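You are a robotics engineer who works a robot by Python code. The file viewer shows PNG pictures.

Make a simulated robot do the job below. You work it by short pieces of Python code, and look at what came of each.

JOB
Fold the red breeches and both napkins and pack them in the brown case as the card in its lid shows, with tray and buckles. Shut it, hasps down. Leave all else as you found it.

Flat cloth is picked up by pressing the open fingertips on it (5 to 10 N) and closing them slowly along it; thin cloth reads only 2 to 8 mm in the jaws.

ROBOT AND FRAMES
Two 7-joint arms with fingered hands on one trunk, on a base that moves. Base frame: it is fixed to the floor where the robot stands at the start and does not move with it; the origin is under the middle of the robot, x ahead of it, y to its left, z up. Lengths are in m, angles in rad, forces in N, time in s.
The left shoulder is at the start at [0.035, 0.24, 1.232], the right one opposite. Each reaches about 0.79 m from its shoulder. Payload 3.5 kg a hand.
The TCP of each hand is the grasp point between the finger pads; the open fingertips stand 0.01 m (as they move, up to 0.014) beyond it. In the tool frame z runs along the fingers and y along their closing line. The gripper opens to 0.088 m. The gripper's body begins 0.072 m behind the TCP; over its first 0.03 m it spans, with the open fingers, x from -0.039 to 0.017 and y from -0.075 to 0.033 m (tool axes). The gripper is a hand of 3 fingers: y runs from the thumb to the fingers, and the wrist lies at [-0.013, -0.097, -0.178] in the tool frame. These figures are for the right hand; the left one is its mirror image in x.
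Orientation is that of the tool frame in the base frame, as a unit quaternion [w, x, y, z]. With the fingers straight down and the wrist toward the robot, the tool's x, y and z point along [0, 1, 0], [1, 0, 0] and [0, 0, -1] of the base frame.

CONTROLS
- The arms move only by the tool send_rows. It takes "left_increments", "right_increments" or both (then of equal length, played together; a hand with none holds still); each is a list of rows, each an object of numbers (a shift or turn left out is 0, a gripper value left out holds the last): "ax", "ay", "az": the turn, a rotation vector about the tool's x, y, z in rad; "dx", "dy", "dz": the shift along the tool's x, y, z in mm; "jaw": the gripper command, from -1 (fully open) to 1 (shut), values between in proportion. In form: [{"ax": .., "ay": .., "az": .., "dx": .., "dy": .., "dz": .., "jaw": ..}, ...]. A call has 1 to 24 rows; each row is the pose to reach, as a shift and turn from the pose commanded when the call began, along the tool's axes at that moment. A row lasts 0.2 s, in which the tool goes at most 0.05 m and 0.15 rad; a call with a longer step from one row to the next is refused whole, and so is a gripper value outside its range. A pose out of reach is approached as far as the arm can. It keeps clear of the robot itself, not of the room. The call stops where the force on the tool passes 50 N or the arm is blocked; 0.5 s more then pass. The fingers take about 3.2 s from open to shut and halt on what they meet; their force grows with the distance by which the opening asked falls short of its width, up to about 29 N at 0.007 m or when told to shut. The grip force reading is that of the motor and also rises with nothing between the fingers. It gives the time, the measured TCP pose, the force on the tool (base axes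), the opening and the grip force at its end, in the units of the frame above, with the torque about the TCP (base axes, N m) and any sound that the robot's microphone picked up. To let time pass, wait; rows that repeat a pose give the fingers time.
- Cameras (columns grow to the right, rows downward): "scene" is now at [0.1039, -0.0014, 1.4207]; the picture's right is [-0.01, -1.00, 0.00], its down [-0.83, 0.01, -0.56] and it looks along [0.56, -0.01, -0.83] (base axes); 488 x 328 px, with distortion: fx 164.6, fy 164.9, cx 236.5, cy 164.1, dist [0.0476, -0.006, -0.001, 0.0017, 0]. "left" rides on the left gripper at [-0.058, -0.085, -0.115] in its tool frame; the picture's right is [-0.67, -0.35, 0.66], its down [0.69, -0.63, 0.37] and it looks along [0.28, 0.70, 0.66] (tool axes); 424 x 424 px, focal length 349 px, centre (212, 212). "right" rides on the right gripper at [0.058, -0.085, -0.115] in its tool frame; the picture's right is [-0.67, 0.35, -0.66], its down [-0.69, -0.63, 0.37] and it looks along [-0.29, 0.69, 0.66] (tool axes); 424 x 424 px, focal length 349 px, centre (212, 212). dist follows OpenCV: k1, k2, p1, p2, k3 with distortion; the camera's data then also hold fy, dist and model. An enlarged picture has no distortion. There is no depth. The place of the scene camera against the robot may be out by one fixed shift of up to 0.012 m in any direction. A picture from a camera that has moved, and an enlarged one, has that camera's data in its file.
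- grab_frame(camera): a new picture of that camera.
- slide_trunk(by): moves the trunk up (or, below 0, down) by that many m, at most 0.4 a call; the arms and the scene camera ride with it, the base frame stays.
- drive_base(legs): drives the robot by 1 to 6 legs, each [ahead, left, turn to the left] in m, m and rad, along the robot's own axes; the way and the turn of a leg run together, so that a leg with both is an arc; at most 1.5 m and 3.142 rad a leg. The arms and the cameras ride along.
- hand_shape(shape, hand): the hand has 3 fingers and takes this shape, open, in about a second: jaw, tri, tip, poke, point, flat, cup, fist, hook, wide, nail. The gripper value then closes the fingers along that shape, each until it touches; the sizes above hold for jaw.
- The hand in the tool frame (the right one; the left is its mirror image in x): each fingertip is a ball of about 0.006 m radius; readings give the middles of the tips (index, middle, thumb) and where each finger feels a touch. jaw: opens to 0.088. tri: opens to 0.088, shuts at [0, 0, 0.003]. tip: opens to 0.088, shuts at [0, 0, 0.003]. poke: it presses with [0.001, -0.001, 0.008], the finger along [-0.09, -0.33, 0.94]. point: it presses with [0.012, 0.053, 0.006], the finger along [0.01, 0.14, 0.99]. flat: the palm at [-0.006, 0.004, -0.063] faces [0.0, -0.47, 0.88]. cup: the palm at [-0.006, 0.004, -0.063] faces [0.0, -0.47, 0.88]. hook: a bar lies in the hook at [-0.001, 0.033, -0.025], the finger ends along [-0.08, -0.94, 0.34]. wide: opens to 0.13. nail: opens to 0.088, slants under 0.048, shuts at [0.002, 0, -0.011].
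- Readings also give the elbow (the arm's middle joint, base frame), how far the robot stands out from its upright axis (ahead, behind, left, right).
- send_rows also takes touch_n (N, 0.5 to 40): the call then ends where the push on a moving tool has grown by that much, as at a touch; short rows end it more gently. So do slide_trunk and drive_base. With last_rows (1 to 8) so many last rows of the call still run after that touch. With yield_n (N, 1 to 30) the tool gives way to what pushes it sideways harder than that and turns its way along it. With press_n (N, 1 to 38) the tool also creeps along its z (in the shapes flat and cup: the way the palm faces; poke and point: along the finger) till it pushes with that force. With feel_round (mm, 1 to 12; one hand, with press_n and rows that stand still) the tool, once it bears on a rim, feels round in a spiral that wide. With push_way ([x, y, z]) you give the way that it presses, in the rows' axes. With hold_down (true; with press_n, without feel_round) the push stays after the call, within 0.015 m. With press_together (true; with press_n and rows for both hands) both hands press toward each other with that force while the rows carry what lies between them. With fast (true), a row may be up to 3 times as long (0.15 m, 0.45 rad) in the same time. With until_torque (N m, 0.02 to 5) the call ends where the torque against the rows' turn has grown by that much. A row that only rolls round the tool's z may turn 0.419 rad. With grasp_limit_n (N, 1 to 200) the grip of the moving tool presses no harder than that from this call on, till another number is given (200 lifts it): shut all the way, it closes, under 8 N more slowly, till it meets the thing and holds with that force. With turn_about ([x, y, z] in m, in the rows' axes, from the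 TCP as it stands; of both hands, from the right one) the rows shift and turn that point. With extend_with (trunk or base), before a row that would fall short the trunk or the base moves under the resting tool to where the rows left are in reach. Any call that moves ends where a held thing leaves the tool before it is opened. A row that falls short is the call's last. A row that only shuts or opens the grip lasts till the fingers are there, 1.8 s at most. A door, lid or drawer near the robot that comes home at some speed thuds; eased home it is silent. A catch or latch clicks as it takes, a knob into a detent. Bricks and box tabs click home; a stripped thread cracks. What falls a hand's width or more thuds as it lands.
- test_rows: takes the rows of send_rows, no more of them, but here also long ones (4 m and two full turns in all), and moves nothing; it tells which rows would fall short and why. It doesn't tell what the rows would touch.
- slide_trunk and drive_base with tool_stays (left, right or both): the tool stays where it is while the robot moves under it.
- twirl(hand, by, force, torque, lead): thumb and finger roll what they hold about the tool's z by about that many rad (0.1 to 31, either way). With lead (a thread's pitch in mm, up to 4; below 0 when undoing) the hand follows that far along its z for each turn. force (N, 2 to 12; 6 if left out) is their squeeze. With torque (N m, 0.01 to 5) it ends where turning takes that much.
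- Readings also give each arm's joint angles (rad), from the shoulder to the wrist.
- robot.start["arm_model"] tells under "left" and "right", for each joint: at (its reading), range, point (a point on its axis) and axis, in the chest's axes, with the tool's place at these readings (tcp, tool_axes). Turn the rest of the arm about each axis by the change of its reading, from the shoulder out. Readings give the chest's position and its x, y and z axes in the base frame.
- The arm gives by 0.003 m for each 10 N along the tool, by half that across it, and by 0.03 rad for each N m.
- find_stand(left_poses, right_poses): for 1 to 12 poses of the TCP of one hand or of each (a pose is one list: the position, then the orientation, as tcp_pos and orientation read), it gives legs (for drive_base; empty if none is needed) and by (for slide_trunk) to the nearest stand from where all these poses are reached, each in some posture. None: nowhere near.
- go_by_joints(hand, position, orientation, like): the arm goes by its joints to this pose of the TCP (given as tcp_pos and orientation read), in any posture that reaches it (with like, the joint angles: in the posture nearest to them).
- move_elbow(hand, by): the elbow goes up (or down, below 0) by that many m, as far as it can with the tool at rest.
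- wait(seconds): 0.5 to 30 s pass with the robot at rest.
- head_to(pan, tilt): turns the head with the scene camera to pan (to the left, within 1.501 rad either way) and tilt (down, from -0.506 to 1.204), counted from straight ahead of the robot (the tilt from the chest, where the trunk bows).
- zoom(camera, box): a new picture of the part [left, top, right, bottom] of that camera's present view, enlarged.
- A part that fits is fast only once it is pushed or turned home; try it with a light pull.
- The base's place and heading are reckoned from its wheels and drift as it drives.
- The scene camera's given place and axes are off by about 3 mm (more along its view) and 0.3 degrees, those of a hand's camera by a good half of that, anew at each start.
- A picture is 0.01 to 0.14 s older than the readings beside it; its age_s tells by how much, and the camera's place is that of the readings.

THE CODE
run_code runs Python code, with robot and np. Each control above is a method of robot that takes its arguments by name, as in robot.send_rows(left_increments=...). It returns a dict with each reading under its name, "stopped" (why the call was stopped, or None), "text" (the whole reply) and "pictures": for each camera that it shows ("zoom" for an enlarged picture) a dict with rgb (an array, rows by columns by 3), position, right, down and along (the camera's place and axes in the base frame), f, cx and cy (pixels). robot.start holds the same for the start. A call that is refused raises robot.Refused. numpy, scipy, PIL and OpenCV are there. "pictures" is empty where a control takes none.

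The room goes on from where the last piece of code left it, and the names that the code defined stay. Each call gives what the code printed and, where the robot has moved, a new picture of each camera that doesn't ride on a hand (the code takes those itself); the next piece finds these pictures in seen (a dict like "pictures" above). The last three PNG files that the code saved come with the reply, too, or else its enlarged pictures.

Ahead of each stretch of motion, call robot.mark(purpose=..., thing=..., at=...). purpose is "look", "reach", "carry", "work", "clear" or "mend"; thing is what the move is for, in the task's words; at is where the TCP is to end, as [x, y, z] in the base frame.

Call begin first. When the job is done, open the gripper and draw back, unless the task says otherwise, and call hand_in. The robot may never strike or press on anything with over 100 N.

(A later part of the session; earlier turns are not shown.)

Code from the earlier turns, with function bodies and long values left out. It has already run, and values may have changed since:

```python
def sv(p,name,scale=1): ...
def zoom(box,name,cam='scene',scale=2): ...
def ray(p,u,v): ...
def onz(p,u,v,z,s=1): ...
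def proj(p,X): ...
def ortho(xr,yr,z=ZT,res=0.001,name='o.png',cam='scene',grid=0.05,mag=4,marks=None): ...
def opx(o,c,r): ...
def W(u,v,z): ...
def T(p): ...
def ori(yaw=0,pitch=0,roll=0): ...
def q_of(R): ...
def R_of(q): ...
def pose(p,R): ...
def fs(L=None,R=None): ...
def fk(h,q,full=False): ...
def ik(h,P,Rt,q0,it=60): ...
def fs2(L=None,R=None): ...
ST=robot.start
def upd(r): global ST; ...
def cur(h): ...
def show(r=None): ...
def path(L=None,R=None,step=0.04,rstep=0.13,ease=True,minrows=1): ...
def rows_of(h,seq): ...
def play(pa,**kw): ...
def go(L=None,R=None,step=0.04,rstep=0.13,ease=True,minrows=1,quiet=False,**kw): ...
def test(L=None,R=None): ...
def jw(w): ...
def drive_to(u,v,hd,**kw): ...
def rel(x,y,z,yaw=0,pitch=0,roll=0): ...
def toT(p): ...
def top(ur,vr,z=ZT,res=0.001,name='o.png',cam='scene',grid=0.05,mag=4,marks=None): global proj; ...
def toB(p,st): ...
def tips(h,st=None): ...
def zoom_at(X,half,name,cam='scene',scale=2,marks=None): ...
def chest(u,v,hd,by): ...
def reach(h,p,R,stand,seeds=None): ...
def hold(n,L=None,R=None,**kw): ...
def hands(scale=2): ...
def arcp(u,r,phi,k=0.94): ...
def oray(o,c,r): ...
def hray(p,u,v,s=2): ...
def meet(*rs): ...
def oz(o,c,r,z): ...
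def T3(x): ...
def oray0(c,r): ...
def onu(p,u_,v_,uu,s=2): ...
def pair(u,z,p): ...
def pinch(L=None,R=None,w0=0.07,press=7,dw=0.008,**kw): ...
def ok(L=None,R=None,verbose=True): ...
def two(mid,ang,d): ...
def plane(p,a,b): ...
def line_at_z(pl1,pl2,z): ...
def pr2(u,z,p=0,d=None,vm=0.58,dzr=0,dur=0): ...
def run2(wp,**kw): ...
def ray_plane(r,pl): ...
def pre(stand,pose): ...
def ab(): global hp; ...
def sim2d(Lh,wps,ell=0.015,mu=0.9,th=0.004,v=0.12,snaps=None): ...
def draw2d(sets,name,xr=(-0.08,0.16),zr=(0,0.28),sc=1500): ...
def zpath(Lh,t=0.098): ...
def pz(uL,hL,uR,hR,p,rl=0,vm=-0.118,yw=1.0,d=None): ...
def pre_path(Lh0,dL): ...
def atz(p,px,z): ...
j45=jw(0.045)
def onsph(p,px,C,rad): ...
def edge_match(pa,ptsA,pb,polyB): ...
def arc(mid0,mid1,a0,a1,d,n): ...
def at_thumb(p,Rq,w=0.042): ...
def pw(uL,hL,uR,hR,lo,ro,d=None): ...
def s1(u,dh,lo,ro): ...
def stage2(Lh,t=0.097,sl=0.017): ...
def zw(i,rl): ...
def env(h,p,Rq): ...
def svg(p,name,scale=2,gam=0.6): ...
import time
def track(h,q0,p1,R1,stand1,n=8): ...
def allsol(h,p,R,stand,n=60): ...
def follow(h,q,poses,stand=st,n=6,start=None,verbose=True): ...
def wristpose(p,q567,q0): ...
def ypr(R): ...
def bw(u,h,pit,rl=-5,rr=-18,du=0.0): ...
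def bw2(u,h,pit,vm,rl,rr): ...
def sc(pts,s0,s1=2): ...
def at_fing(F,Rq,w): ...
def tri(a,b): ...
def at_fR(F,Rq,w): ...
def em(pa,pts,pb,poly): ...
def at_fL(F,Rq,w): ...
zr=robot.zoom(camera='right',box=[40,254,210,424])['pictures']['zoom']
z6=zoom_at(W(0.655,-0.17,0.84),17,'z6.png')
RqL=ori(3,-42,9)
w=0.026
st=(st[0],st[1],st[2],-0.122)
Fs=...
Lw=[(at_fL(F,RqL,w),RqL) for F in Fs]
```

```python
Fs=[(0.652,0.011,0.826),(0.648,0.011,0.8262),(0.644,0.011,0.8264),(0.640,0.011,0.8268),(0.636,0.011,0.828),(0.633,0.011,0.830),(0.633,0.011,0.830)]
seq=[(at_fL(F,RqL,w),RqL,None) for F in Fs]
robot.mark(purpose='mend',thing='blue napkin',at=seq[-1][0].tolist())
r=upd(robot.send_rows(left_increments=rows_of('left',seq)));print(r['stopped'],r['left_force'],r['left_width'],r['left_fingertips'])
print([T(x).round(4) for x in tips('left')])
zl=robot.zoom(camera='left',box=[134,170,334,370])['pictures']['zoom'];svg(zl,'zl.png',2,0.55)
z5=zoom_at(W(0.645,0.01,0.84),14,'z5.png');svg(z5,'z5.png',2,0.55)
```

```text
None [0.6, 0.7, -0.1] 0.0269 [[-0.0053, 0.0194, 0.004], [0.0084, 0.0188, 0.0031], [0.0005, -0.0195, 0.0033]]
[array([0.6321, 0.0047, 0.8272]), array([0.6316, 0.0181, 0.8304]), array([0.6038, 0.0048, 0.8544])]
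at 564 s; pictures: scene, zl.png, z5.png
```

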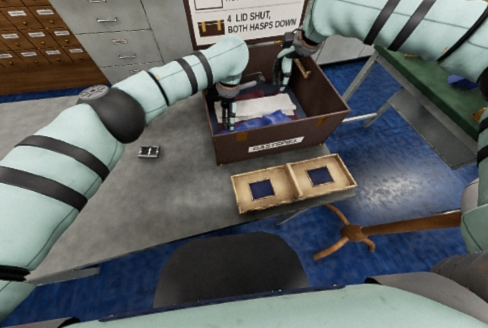

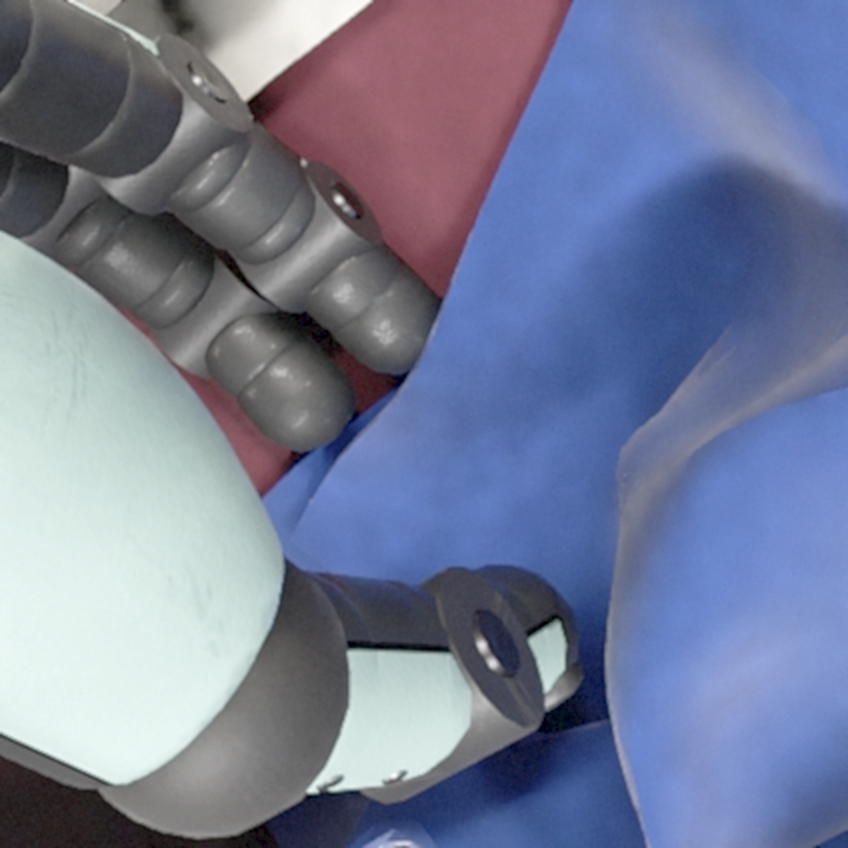

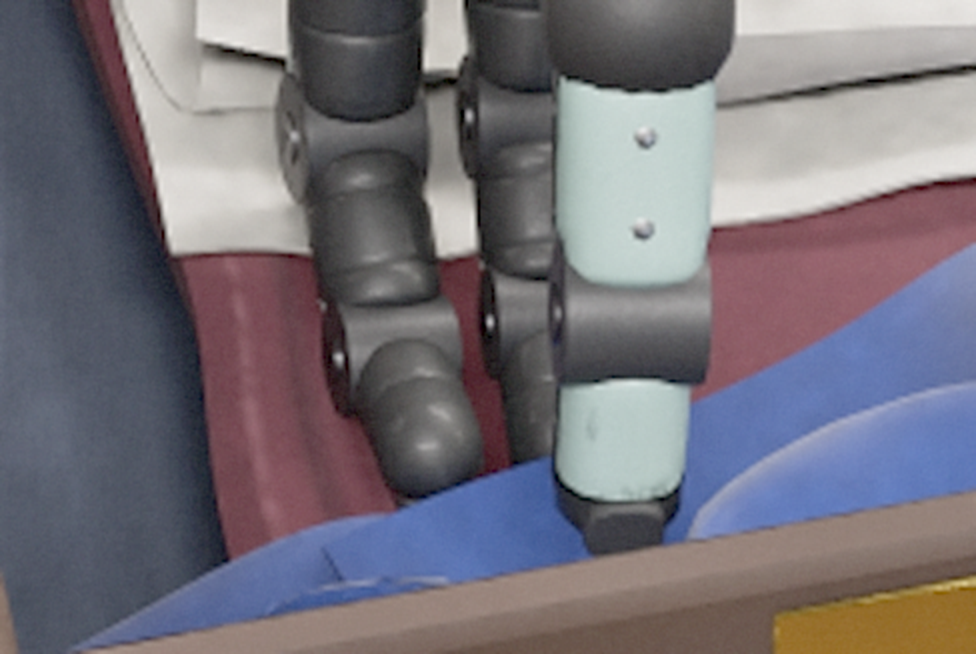

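```python
Fs=[(0.630,0.011,0.833),(0.627,0.011,0.837),(0.624,0.011,0.841),(0.621,0.011,0.845),(0.619,0.011,0.849),(0.619,0.011,0.849)]
seq=[(at_fL(F,RqL,w),RqL,None) for F in Fs]
robot.mark(purpose='mend',thing='blue napkin',at=seq[-1][0].tolist())
r=upd(robot.send_rows(left_increments=rows_of('left',seq)));print(r['stopped'],r['left_force'],r['left_width'],r['left_fingertips'])
print([T(x).round(4) for x in tips('left')])
zl=robot.zoom(camera='left',box=[134,170,334,370])['pictures']['zoom'];svg(zl,'zl.png',2,0.55)
z5=zoom_at(W(0.635,0.01,0.85),14,'z5.png');svg(z5,'z5.png',2,0.55)
```

```text
None [-0.2, 0.2, -0.1] 0.0269 [[-0.0053, 0.0194, 0.004], [0.0084, 0.0188, 0.0031], [0.0005, -0.0195, 0.0033]]
[array([0.6184, 0.0042, 0.8472]), array([0.6178, 0.0176, 0.8503]), array([0.5901, 0.0042, 0.8744])]
at 566 s; pictures: scene, zl.png, z5.png
```

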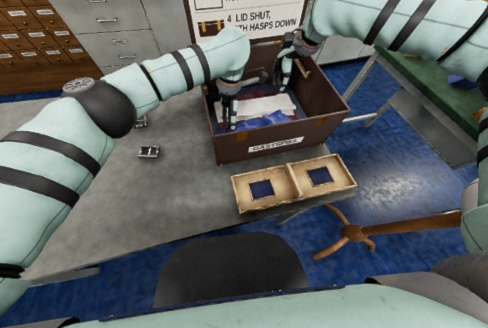

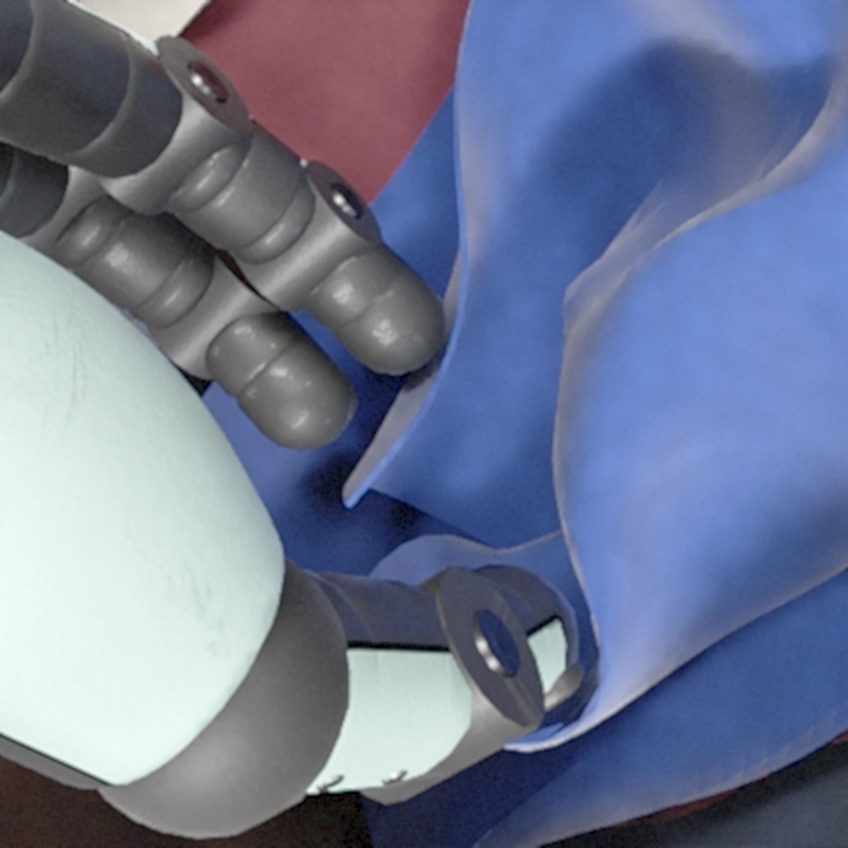

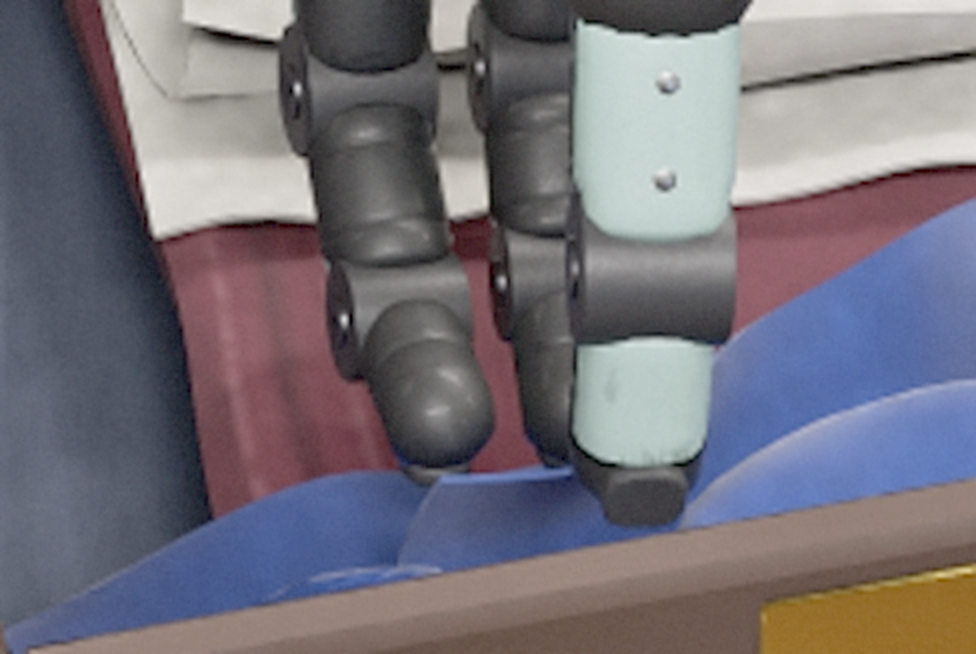

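```python
pl,Rl=cur('left')
x,e_=tri(hray(zl,347,502),hray(z5,440,475));print('corner',x,e_,Rl.inv().apply(W(*x)-pl).round(4))
print('edge');em(zl,[(385,458),(425,408),(452,345),(465,260),(460,170),(457,80)],z5,[(440,475),(500,473),(570,470),(640,430),(715,365),(745,325),(800,298),(880,268),(950,215)])
print('side');em(zl,[(372,490),(420,510)],z5,[(440,475),(420,505),(403,545),(398,565)])
print('bulge');em(zl,[(568,295),(558,400),(560,500),(620,245)],z5,[(680,530),(700,490),(760,440),(830,405),(900,385),(976,380)])
print('wave');em(zl,[(380,565),(430,536),(490,548)],z5,[(270,600),(320,575),(380,566),(440,570)])
zl_=zl
```

```text
corner [0.6063 0.0234 0.8529] [0.0015, 0.0015] [0.0152 0.0095 0.0095]
edge
   (385, 458) (array([0.6068, 0.0147, 0.8524]), [0.0, 0.0])
   (425, 408) (array([0.6084, 0.0067, 0.8523]), [0.0, 0.0])
   (452, 345) (array([ 0.612 , -0.002 ,  0.8546]), [0.0, 0.0])
   (465, 260) (array([ 0.6182, -0.0105,  0.8565]), [0.0, 0.0])
   (460, 170) (array([ 0.6254, -0.0137,  0.8491]), [0.0, 0.0])
   (457, 80) (array([ 0.633 , -0.0174,  0.8412]), [0.0, 0.0])
side
   (372, 490) (array([0.6044, 0.0275, 0.8421]), [0.0022, 0.0022])
   (420, 510) (array([0.6006, 0.0256, 0.844 ]), [0.0048, 0.0048])
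bulge
   (568, 295) (array([ 0.6084, -0.015 ,  0.8527]), [0.0, 0.0])
   (558, 400) (array([ 0.6014, -0.0088,  0.8586]), [0.0, 0.0])
   (560, 500) (array([ 0.5946, -0.0046,  0.8647]), [0.0, 0.0])
   (620, 245) (array([ 0.6092, -0.0231,  0.8537]), [0.0, 0.0])
wave
   (380, 565) (array([0.5973, 0.0264, 0.8505]), [0.0004, 0.0004])
   (430, 536) (array([0.5974, 0.0234, 0.8474]), [0.0033, 0.0033])
   (490, 548) (array([0.5938, 0.0207, 0.8486]), [0.0065, 0.0065])
at 566 s; pictures: none, as the robot has not moved
```

```python
RqL=ori(3,-40,8);w=0.015
Fs=[(0.619,0.013,0.848),(0.618,0.013,0.846),(0.617,0.013,0.842),(0.616,0.013,0.837),(0.615,0.013,0.833),(0.614,0.013,0.832),(0.614,0.013,0.832)]
ws=[0.024,0.019,w,w,w,w,w]
seq=[(at_fL(F,RqL,w_),RqL,jw(w)) for F,w_ in zip(Fs,ws)]
robot.mark(purpose='mend',thing='blue napkin',at=seq[-1][0].tolist())
r=upd(robot.send_rows(left_increments=rows_of('left',seq)));print(r['stopped'],r['left_force'],r['left_width'],r['left_fingertips'])
print([T(x).round(4) for x in tips('left')])
zl=robot.zoom(camera='left',box=[134,170,334,370])['pictures']['zoom'];svg(zl,'zl.png',2,0.55)
z5=zoom_at(W(0.635,0.01,0.85),14,'z5.png');svg(z5,'z5.png',2,0.55)
```

```text
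None [-0.6, 0.4, 0.5] 0.0138 [[-0.0057, 0.0129, 0.0029], [0.009, 0.0142, 0.0041], [0.0002, -0.0141, 0.0027]]
[array([0.6142, 0.0048, 0.8308]), array([0.6137, 0.0196, 0.8312]), array([0.5935, 0.007 , 0.8489])]
at 567 s; pictures: scene, zl.png, z5.png
```

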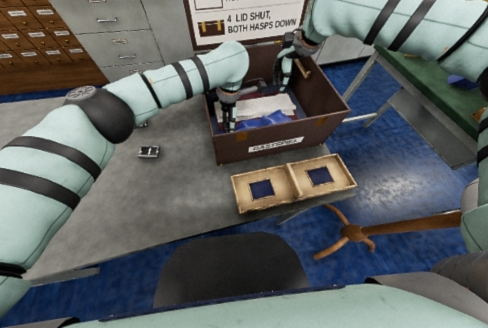

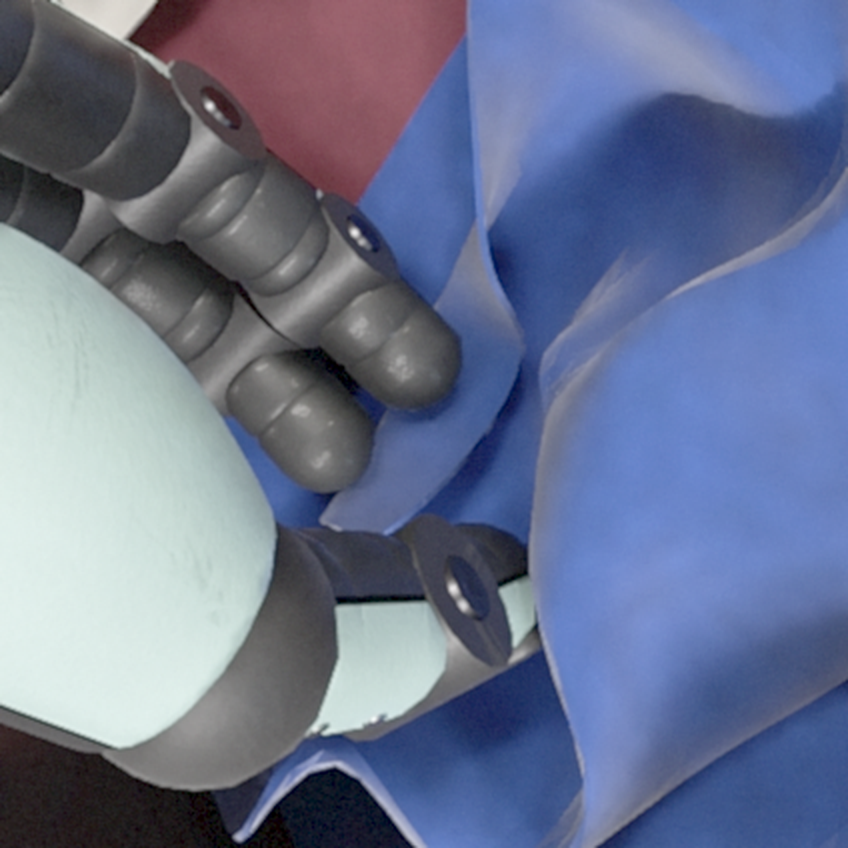

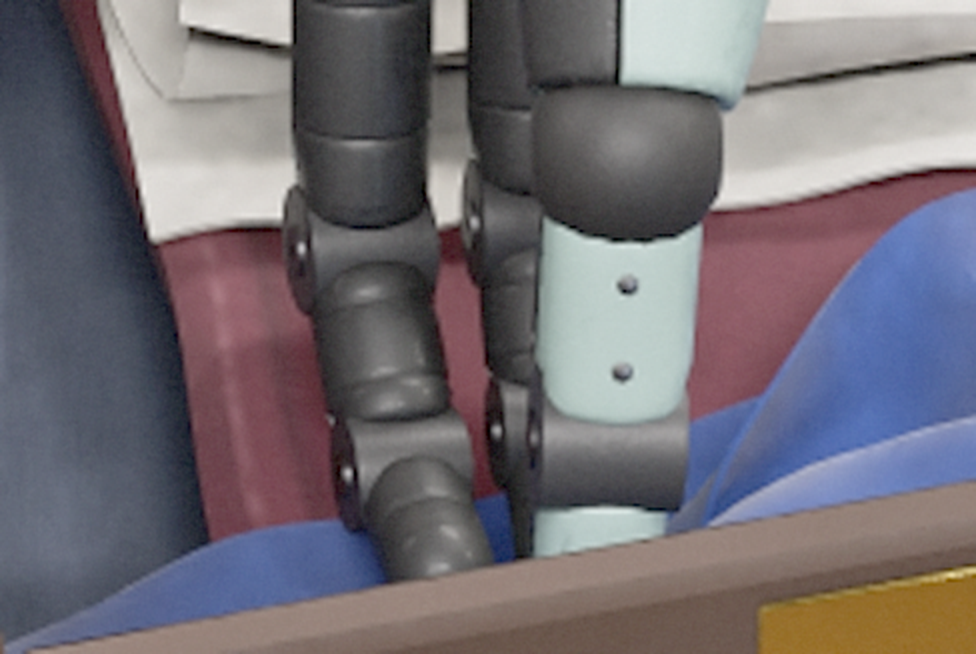

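```python
Fs=[(0.613,0.013,0.8325),(0.612,0.013,0.833),(0.611,0.013,0.834)]+[(0.611,0.013,0.835)]*4
ws=[0.014,0.009,0.004,0,0,0,0];ps=[-35,-32,-32,-32,-32,-32,-32]
seq=[(at_fL(F,ori(3,p_,8),w_),ori(3,p_,8),1.0) for F,w_,p_ in zip(Fs,ws,ps)]
robot.mark(purpose='mend',thing='blue napkin',at=seq[-1][0].tolist())
r=upd(robot.send_rows(left_increments=rows_of('left',seq),grasp_limit_n=14));print(r['stopped'],r['left_force'],r['left_width'],r['left_grip_force'],r['left_fingertips'])
Lw=[(W(0.625,0.008,0.88),ori(0,-28,5))]
robot.mark(purpose='mend',thing='blue napkin',at=Lw[-1][0].tolist())
go(L=Lw,step=0.012);print(ST['left_fingertips'])
zl=robot.zoom(camera='left',box=[154,170,408,424])['pictures']['zoom'];svg(zl,'zl.png',2,0.55)
z5=zoom_at(W(0.635,0.0,0.86),20,'z5.png');svg(z5,'z5.png',2,0.55)
```

```text
None [-0.9, 0.9, -0.5] 0.0 14.2 [[-0.0036, 0.0022, 0.0042], [0.0092, 0.0004, 0.0019], [0.0008, -0.0022, 0.0026]]
t 570.1 stopped: None
  left T [0.6246 0.0079 0.8801] ypr [  0.  -28.    4.9] F [-1.0, -0.1, -0.8] w 0.0 g 3.3 elb [0.51 0.27 1.08] q [ 1.61  0.37 -1.18  1.25  1.91 -2.01  1.95]
  right T [ 0.6728 -0.1567  0.9405] ypr [  0.5 -15.    7.8] F [-0.7, -0.6, -0.2] w 0.0253 g 0.0 elb [ 0.38 -0.35  1.14] q [ 1.6   1.09 -1.28  1.55  1.9  -1.37  1.13]
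  base [0.1014 0.0973] -6.4 chest [0.1331 0.0916 1.1085] bow 0.193 trunk [-0.188, 0.267] out [0.65, 0.26, 0.31, 0.49]
  > left joints allow a turn about the tool's z of: [1.92, -0.698]
  > stops so far: 1
[[-0.0044, 0.0028, 0.004], [0.0091, 0.0019, 0.0034], [0.0011, -0.0039, 0.003]]
at 571 s; pictures: scene, zl.png, z5.png
```

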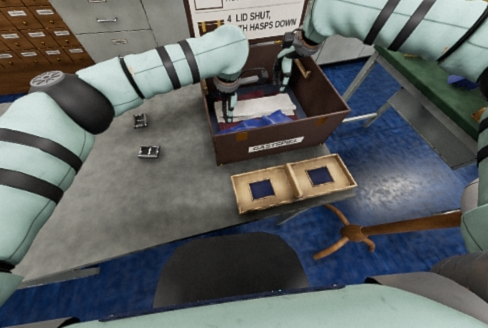

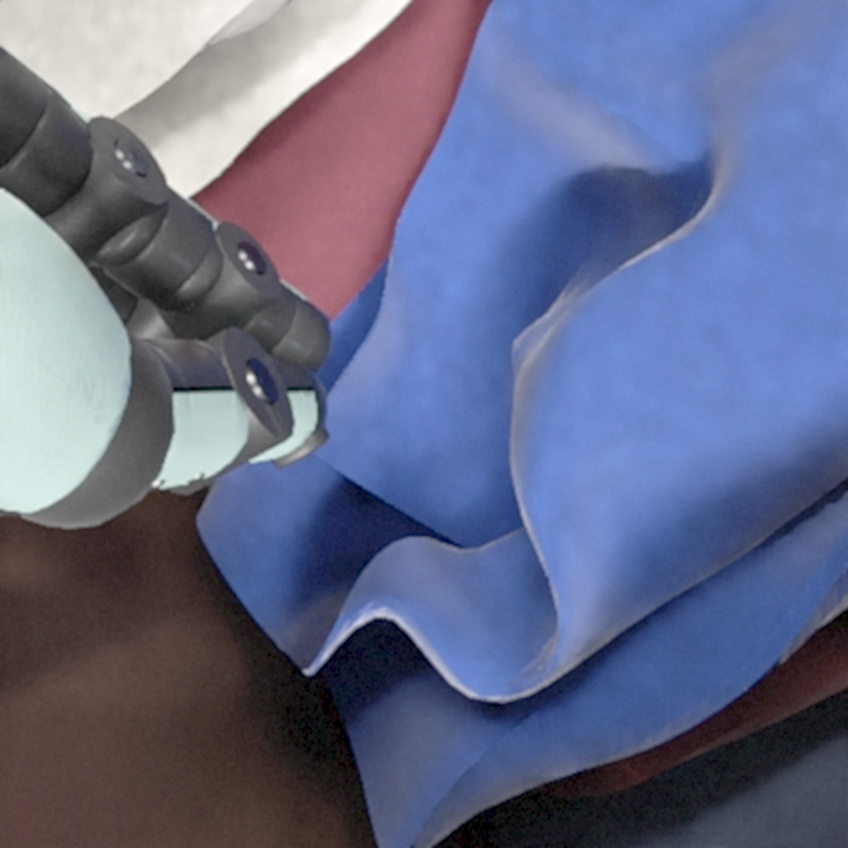

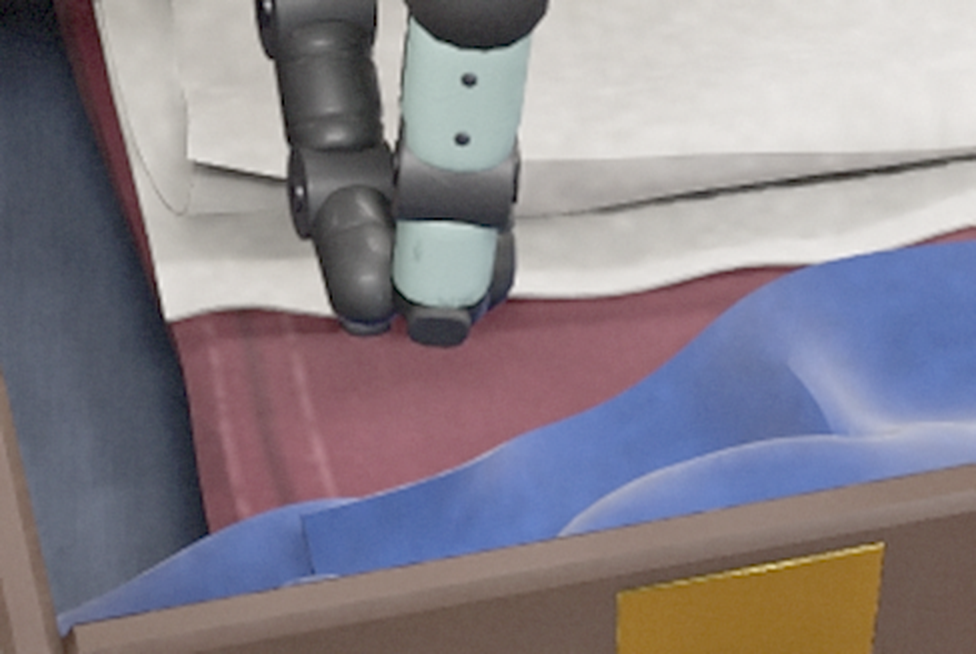

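```python
print('corner guess');
for a in[(318,455),(322,430)]:
    print(a,tri(hray(zl,*a),hray(z5,302,515)))
print('edge');em(zl,[(335,385),(365,340),(385,295),(392,240),(410,190),(450,110)],z5,[(302,515),(360,500),(450,470),(520,435),(600,410),(660,365),(720,315),(780,278),(860,258)])
print('side');em(zl,[(345,475),(400,508),(450,538)],z5,[(302,515),(308,550),(313,575),(320,610)])
zz=robot.zoom(camera='right',box=[0,0,424,424])['pictures']['zoom'];svg(zz,'zr.png',2,0.6)
z8=zoom_at(W(0.62,0.015,0.85),10,'z8.png');svg(z8,'z8.png',2,0.5)
```

```text
corner guess
(318, 455) (array([0.6139, 0.0311, 0.8425]), [0.0028, 0.0028])
(322, 430) (array([0.6171, 0.0302, 0.8383]), [0.0033, 0.0033])
edge
   (335, 385) (array([0.6186, 0.0179, 0.8431]), [0.0, 0.0])
   (365, 340) (array([0.6207, 0.0089, 0.8435]), [0.0, 0.0])
   (385, 295) (array([0.6237, 0.0013, 0.8435]), [0.0, 0.0])
   (392, 240) (array([ 0.6302, -0.0033,  0.8367]), [0.0, 0.0])
   (410, 190) (array([ 0.6346, -0.0099,  0.8328]), [0.0, 0.0])
   (450, 110) (array([ 0.6383, -0.025 ,  0.8387]), [0.0, 0.0])
side
   (345, 475) (array([0.6075, 0.0323, 0.8326]), [0.0003, 0.0003])
   (400, 508) (array([0.6002, 0.0295, 0.8374]), [0.0043, 0.0043])
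   (450, 538) (array([0.5939, 0.0271, 0.842 ]), [0.0077, 0.0077])
at 574 s; pictures: zr.png, z8.png
```

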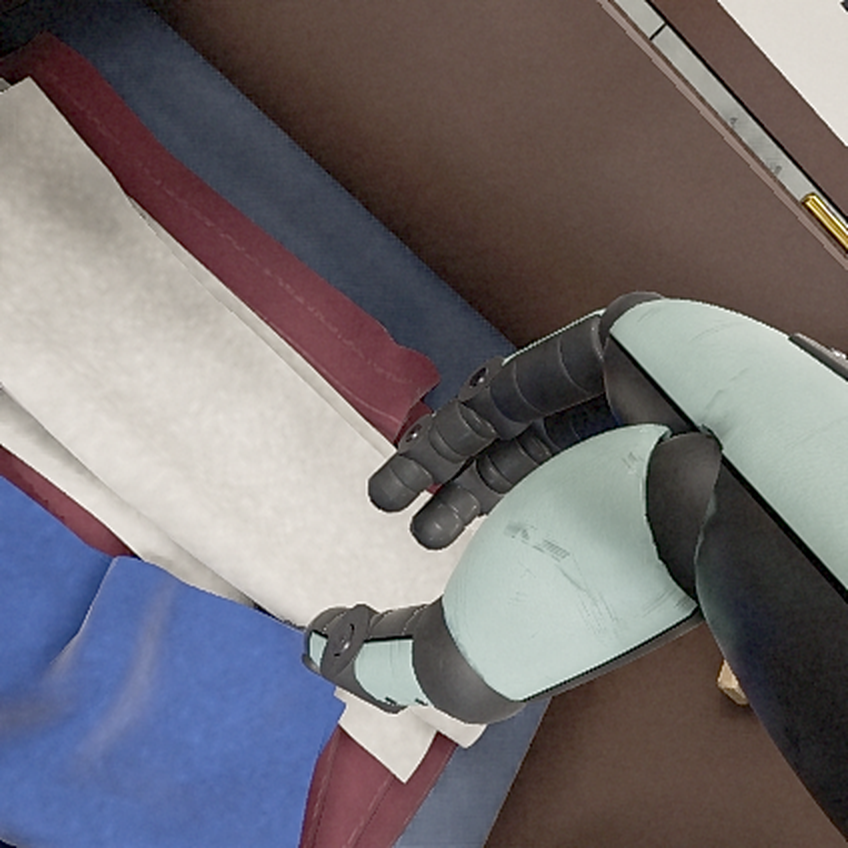

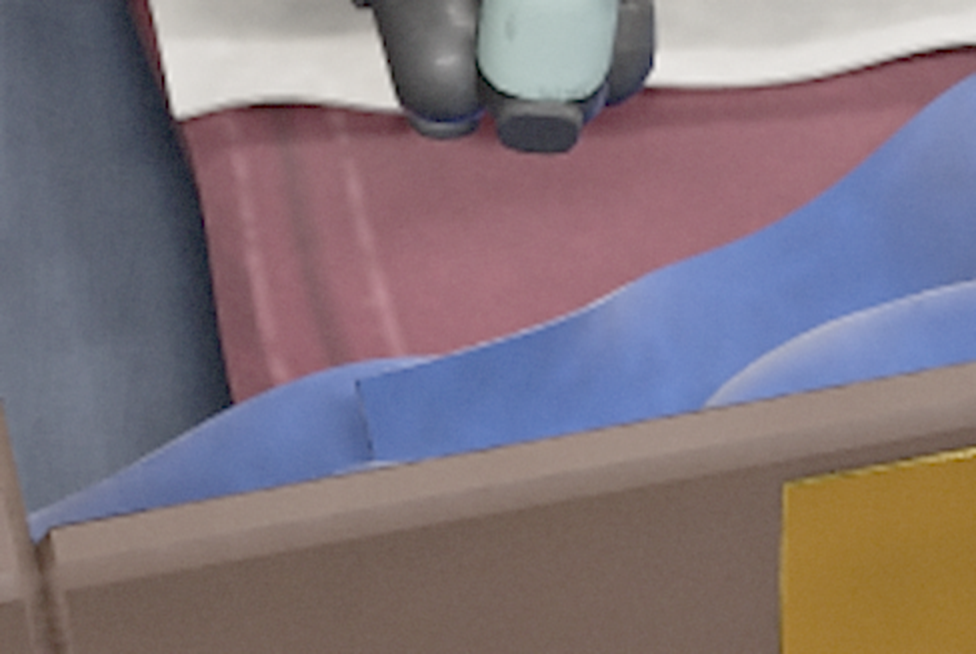

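```python
em(zl,[(515,400),(540,338),(585,287),(630,262),(690,225),(713,188)],z5,[(560,535),(600,500),(660,465),(720,447),(790,437),(900,425),(976,422)])
tl=top((0.52,0.70),(-0.12,0.08),z=0.85,name='tl.png',res=0.00025,cam='left',mag=1,grid=0.02)
```

```text
(515, 400) (array([ 0.6   , -0.0079,  0.8574]), [0.0, 0.0])
   (540, 338) (array([ 0.6041, -0.0163,  0.8567]), [0.0, 0.0])
   (585, 287) (array([ 0.6053, -0.0254,  0.8565]), [0.0, 0.0])
   (630, 262) (array([ 0.6041, -0.0322,  0.8578]), [0.0001, 0.0001])
   (690, 225) (array([ 0.6029, -0.041 ,  0.8587]), [0.0001, 0.0001])
   (713, 188) (array([ 0.6045, -0.046 ,  0.8564]), [0.0001, 0.0001])
at 575 s; pictures: tl.png
```

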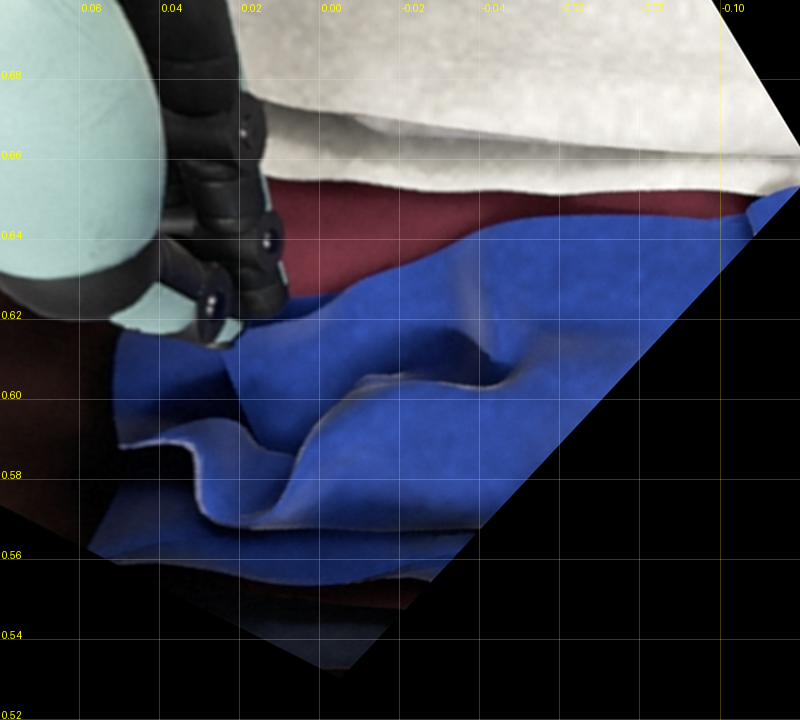

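```python
RqL=ori(0,-38,3);w=0.026
robot.mark(purpose='mend',thing='blue napkin',at=W(0.590,-0.022,0.853).tolist())
Fs=[(0.630,-0.002,0.872),(0.628,-0.012,0.870),(0.624,-0.020,0.864),(0.620,-0.022,0.855),(0.618,-0.022,0.847),(0.616,-0.022,0.8445),(0.611,-0.022,0.844),(0.605,-0.022,0.844),(0.600,-0.022,0.844)]
ws=[0.005,0.011,0.016,0.022,w,w,w,w,w];ps=[-31,-34,-37,-38,-38,-38,-38,-38,-38]
seq=[(at_fL(F,ori(0,p_,3),w_),ori(0,p_,3),jw(w)) for F,w_,p_ in zip(Fs,ws,ps)]
r=upd(robot.send_rows(left_increments=rows_of('left',seq),grasp_limit_n=200));print(r['stopped'],r['left_force'],r['left_width'])
print([T(x).round(4) for x in tips('left')])
zl=robot.zoom(camera='left',box=[134,150,408,424])['pictures']['zoom'];svg(zl,'zl.png',2,0.55)
```

```text
None [-0.1, 0.8, -1.0] 0.0275
[array([ 0.6003, -0.0284,  0.842 ]), array([ 0.5996, -0.0139,  0.8447]), array([ 0.5701, -0.0257,  0.8681])]
at 577 s; pictures: scene, zl.png
```

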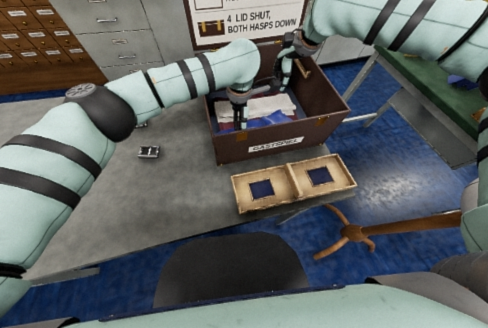

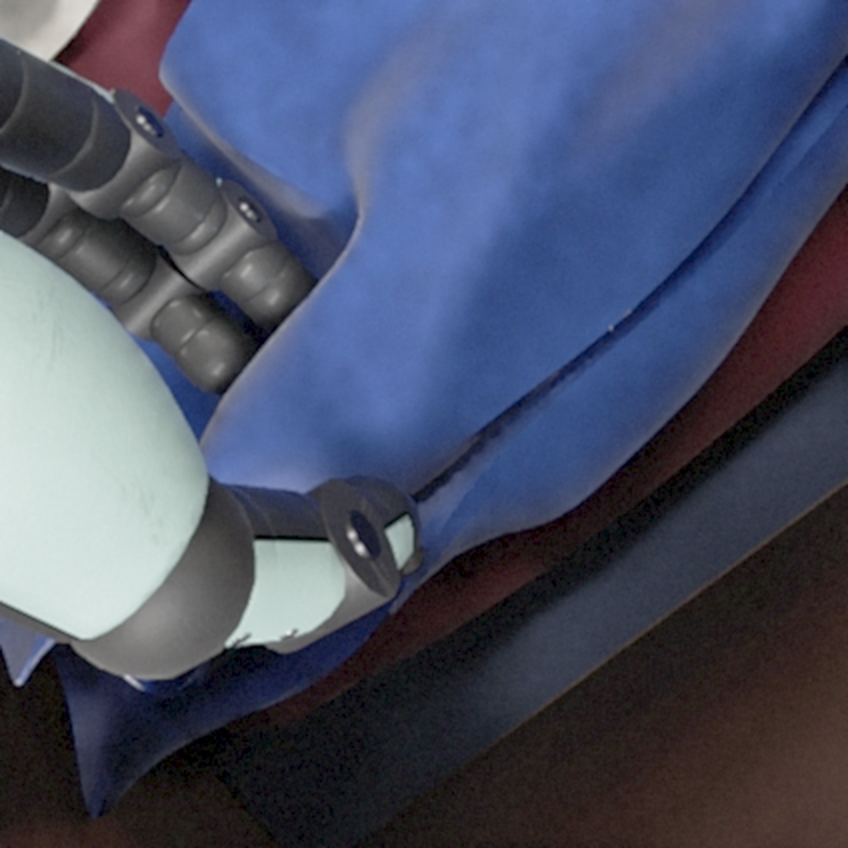

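```python
Fs=[(0.599,-0.022,0.844),(0.598,-0.022,0.844),(0.597,-0.022,0.845),(0.596,-0.022,0.846)]+[(0.595,-0.022,0.847)]*4
ws=[0.027,0.022,0.016,0.011,0.005,0,0,0];ps=[-32,-26,-22,-22,-22,-22,-22,-22]
seq=[(at_fL(F,ori(0,p_,3),w_),ori(0,p_,3),(jw(0.027) if i==0 else 1.0)) for i,(F,w_,p_) in enumerate(zip(Fs,ws,ps))]
robot.mark(purpose='mend',thing='blue napkin',at=seq[-1][0].tolist())
r=upd(robot.send_rows(left_increments=rows_of('left',seq)));print(r['stopped'],r['left_force'],r['left_width'],r['left_grip_force'],r['left_fingertips'])
Lw=[(W(0.605,-0.025,0.91),ori(0,-18,0))]
robot.mark(purpose='mend',thing='blue napkin',at=Lw[-1][0].tolist())
go(L=Lw,step=0.014);print(ST['left_fingertips'])
zl=robot.grab_frame(camera='left')['pictures']['left'];svg(zl,'zl.png',2,0.55)
z5=zoom_at(W(0.62,-0.06,0.88),40,'z5.png');svg(z5,'z5.png',2,0.6)
```

```text
stopped in row 8 (left hand): the force on the tool passed its limit at 87 N (the readings are from after the stop); the commanded pose is now the measured one [-0.9, -0.5, -0.4] 0.0 29.6 [[-0.006, 0.0025, 0.0029], [0.0092, 0.0004, 0.0044], [0.0008, -0.0083, 0.0044]]
t 581.3 stopped: None
  left T [ 0.6044 -0.025   0.9106] ypr [  0.2 -18.    0.2] F [0.5, -0.4, -0.1] w 0.0 g 29.7 elb [0.51 0.27 1.1 ] q [ 1.67  0.38 -1.21  1.45  1.8  -1.95  2.13]
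  right T [ 0.6727 -0.1567  0.9406] ypr [  0.5 -15.    7.8] F [1.4, 0.3, 0.0] w 0.0253 g 0.1 elb [ 0.38 -0.35  1.14] q [ 1.6   1.09 -1.28  1.55  1.9  -1.37  1.13]
  base [0.1014 0.0973] -6.4 chest [0.1329 0.0916 1.1085] bow 0.193 trunk [-0.188, 0.267] out [0.65, 0.26, 0.3, 0.49]
  > left joints allow a turn about the tool's z of: [2.269, -0.524]
  > stops so far: 2, the hardest at 87 N
[[-0.006, 0.0025, 0.0029], [0.0092, 0.0004, 0.0044], [0.0008, -0.0083, 0.0044]]
at 582 s; hardest force stop 87 N; pictures: scene, zl.png, z5.png
```

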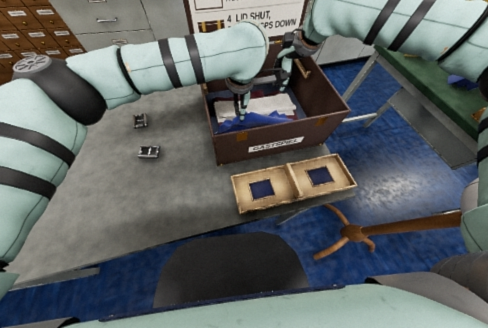

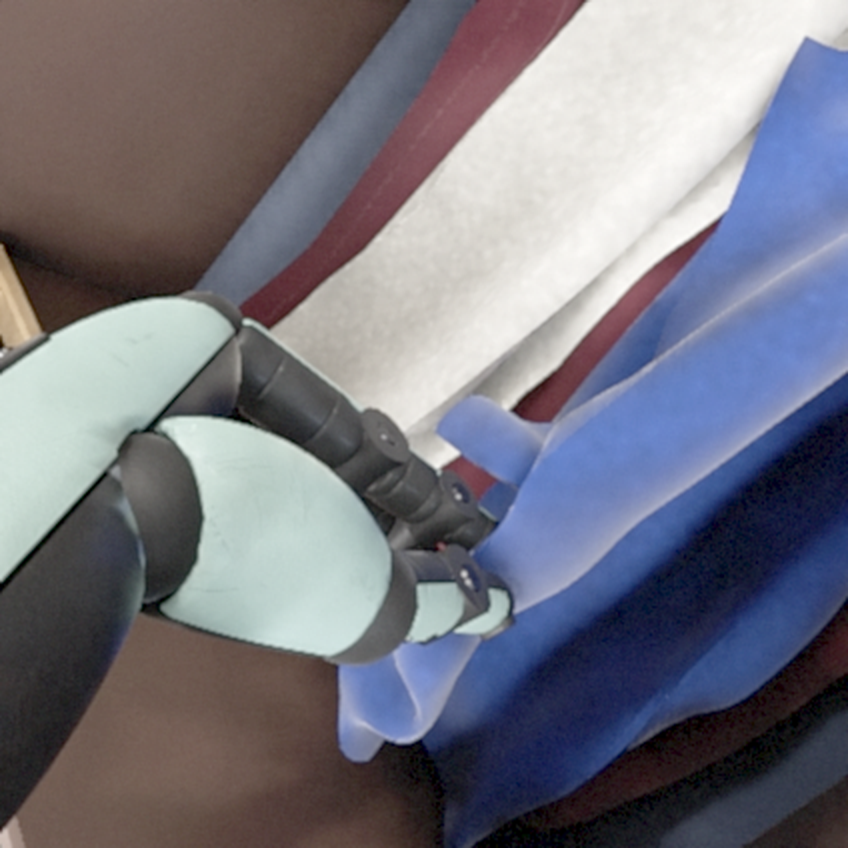

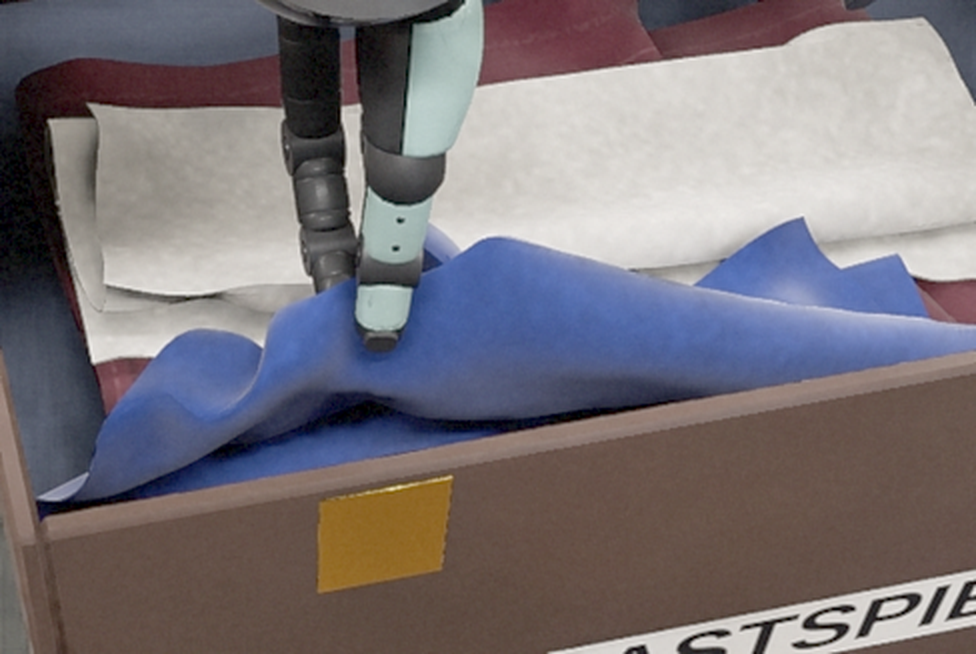

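```python
z2=zoom_at(W(0.66,-0.112,0.92),90,'z2.png')
Lw=[(W(0.612,-0.04,1.02),ori(0,-10,-8)),(W(0.625,-0.06,1.18),ori(0,0,-20)),(W(0.63,-0.06,1.30),ori(0,0,-30))]
Rw=[(W(0.675,-0.19,1.02),ori(0,-10,15),j45),(W(0.65,-0.225,1.04),ori(0,0,45),j45),(W(0.63,-0.235,1.03),ori(0,0,68),j45)]
print(ok(Lw,Rw))
follow('left',np.array(ST['left_joint angles']),Lw);follow('right',np.array(ST['right_joint angles']),Rw);
for x in Rw: print(env('right',x[0],x[1]))
```

```text
True
[ 0.612 -0.04   1.02 ] [ 1.71  0.41 -1.12  1.46  1.72 -1.89  2.12] err 0.0003 elb [0.5  0.28 1.16]
[ 0.625 -0.06   1.18 ] [ 1.92  0.46 -0.97  1.4   1.73 -1.9   2.14] err 0.0000 elb [0.49 0.28 1.24]
[ 0.63 -0.06  1.3 ] [ 2.08  0.47 -0.82  1.17  1.81 -1.88  2.03] err 0.0000 elb [0.47 0.27 1.29]
[ 0.675 -0.19   1.02 ] [ 1.53  1.17 -1.19  1.46  2.   -1.29  0.95] err 0.0003 elb [ 0.35 -0.37  1.18]
[ 0.65  -0.225  1.04 ] [ 1.15  1.39 -0.9   1.55  2.36 -0.87  0.58] err 0.0001 elb [ 0.27 -0.42  1.15]
[ 0.63  -0.235  1.03 ] [ 0.82  1.32 -0.65  1.48  2.81 -0.88  0.29] err 0.0000 elb [ 0.25 -0.43  1.1 ]
{'cam': ([0.611, -0.167, 1.159], 0.022), 'body1': ([0.614, -0.249, 1.091], 0), 'body2': ([0.614, -0.195, 1.106], 0), 'flange': ([0.629, -0.238, 1.147], 0.042), 'wrist': ([0.61, -0.252, 1.202], 0.05), 'thumb': ([0.634, -0.204, 1.071], 0)}
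{'cam': ([0.565, -0.265, 1.162], 0.022), 'body1': ([0.575, -0.304, 1.063], 0), 'body2': ([0.575, -0.264, 1.103], 0), 'flange': ([0.581, -0.323, 1.119], 0.042), 'wrist': ([0.553, -0.36, 1.157], 0.05), 'thumb': ([0.6, -0.257, 1.072], 0)}
{'cam': ([0.545, -0.32, 1.127], 0.022), 'body1': ([0.555, -0.316, 1.021], 0), 'body2': ([0.555, -0.295, 1.073], 0), 'flange': ([0.561, -0.356, 1.065], 0.042), 'wrist': ([0.533, -0.405, 1.085], 0.05), 'thumb': ([0.58, -0.277, 1.047], 0)}
at 583 s; pictures: scene, z2.png
```

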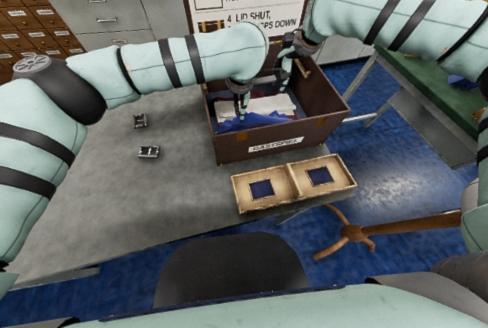

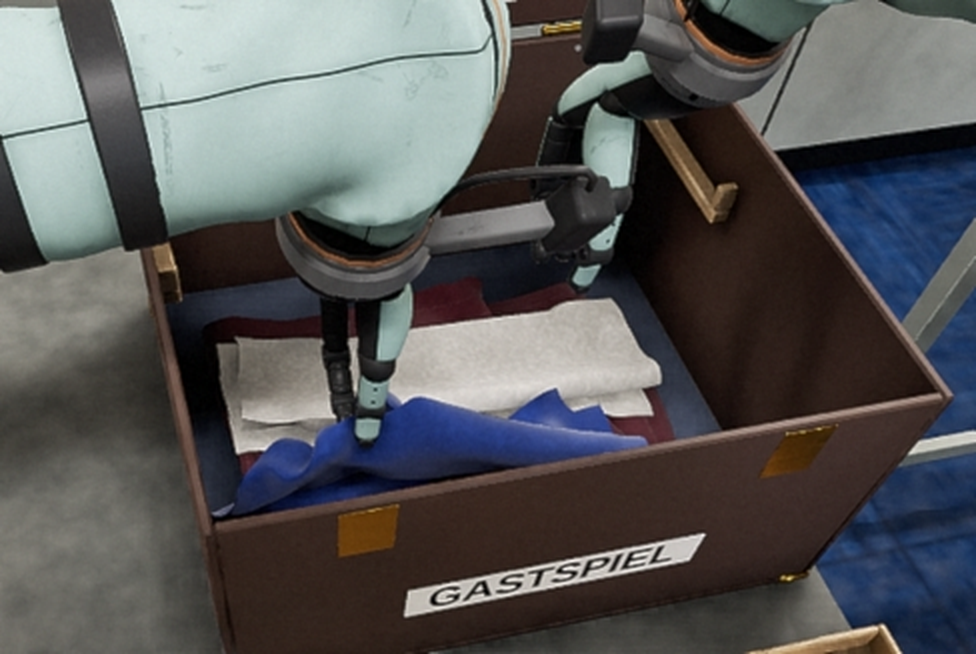

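```python
print(atz(z2,(204,523),0.952),atz(z2,(951,396),0.952))
Lw=[(W(0.612,-0.045,1.04),ori(0,-10,-8)),(W(0.625,-0.045,1.19),ori(0,0,-20)),(W(0.635,-0.02,1.29),ori(0,0,-30))]
Rw=[(W(0.68,-0.20,1.01),ori(0,-10,12),j45),(W(0.665,-0.205,1.025),ori(0,0,35),j45),(W(0.645,-0.18,1.015),ori(0,0,60),j45)]
if ok(Lw,Rw):
    robot.mark(purpose='mend',thing='blue napkin',at=(Lw[-1][0]+[0,0,0.065]).tolist())
    go(Lw,Rw,step=0.03,quiet=True)
    r=upd(robot.slide_trunk(by=0.065));st=(st[0],st[1],st[2],-0.057);show(r)
    time.sleep(1.0)
    z2=zoom_at(W(0.635,-0.04,1.10),75,'z2.png');svg(z2,'z2.png',2,0.6)
    hp=ab()
```

```text
[0.526 0.069 0.952] [ 0.532 -0.305  0.952]
t 587.8 stopped: None
  left T [ 0.6356 -0.0184  1.3537] ypr [ -0.2   0.1 -30.4] F [-1.0, -1.3, -2.2] w 0.0 g 29.3 elb [0.45 0.31 1.35] q [ 2.1   0.63 -0.96  1.22  1.95 -1.76  1.95]
  right T [ 0.6452 -0.1804  1.0793] ypr [ 0.6  0.5 60. ] F [1.8, 0.5, 1.4] w 0.0432 g 0.0 elb [ 0.27 -0.41  1.11] q [ 0.83  1.14 -0.49  1.58  2.23 -0.94  0.74]
  base [0.1013 0.0974] -6.4 chest [0.1085 0.0942 1.1761] bow 0.113 trunk [-0.253, 0.202] out [0.63, 0.26, 0.33, 0.56]
  > stops so far: 2, the hardest at 87 N
at 590 s; pictures: scene, z2.png, ab.png
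```

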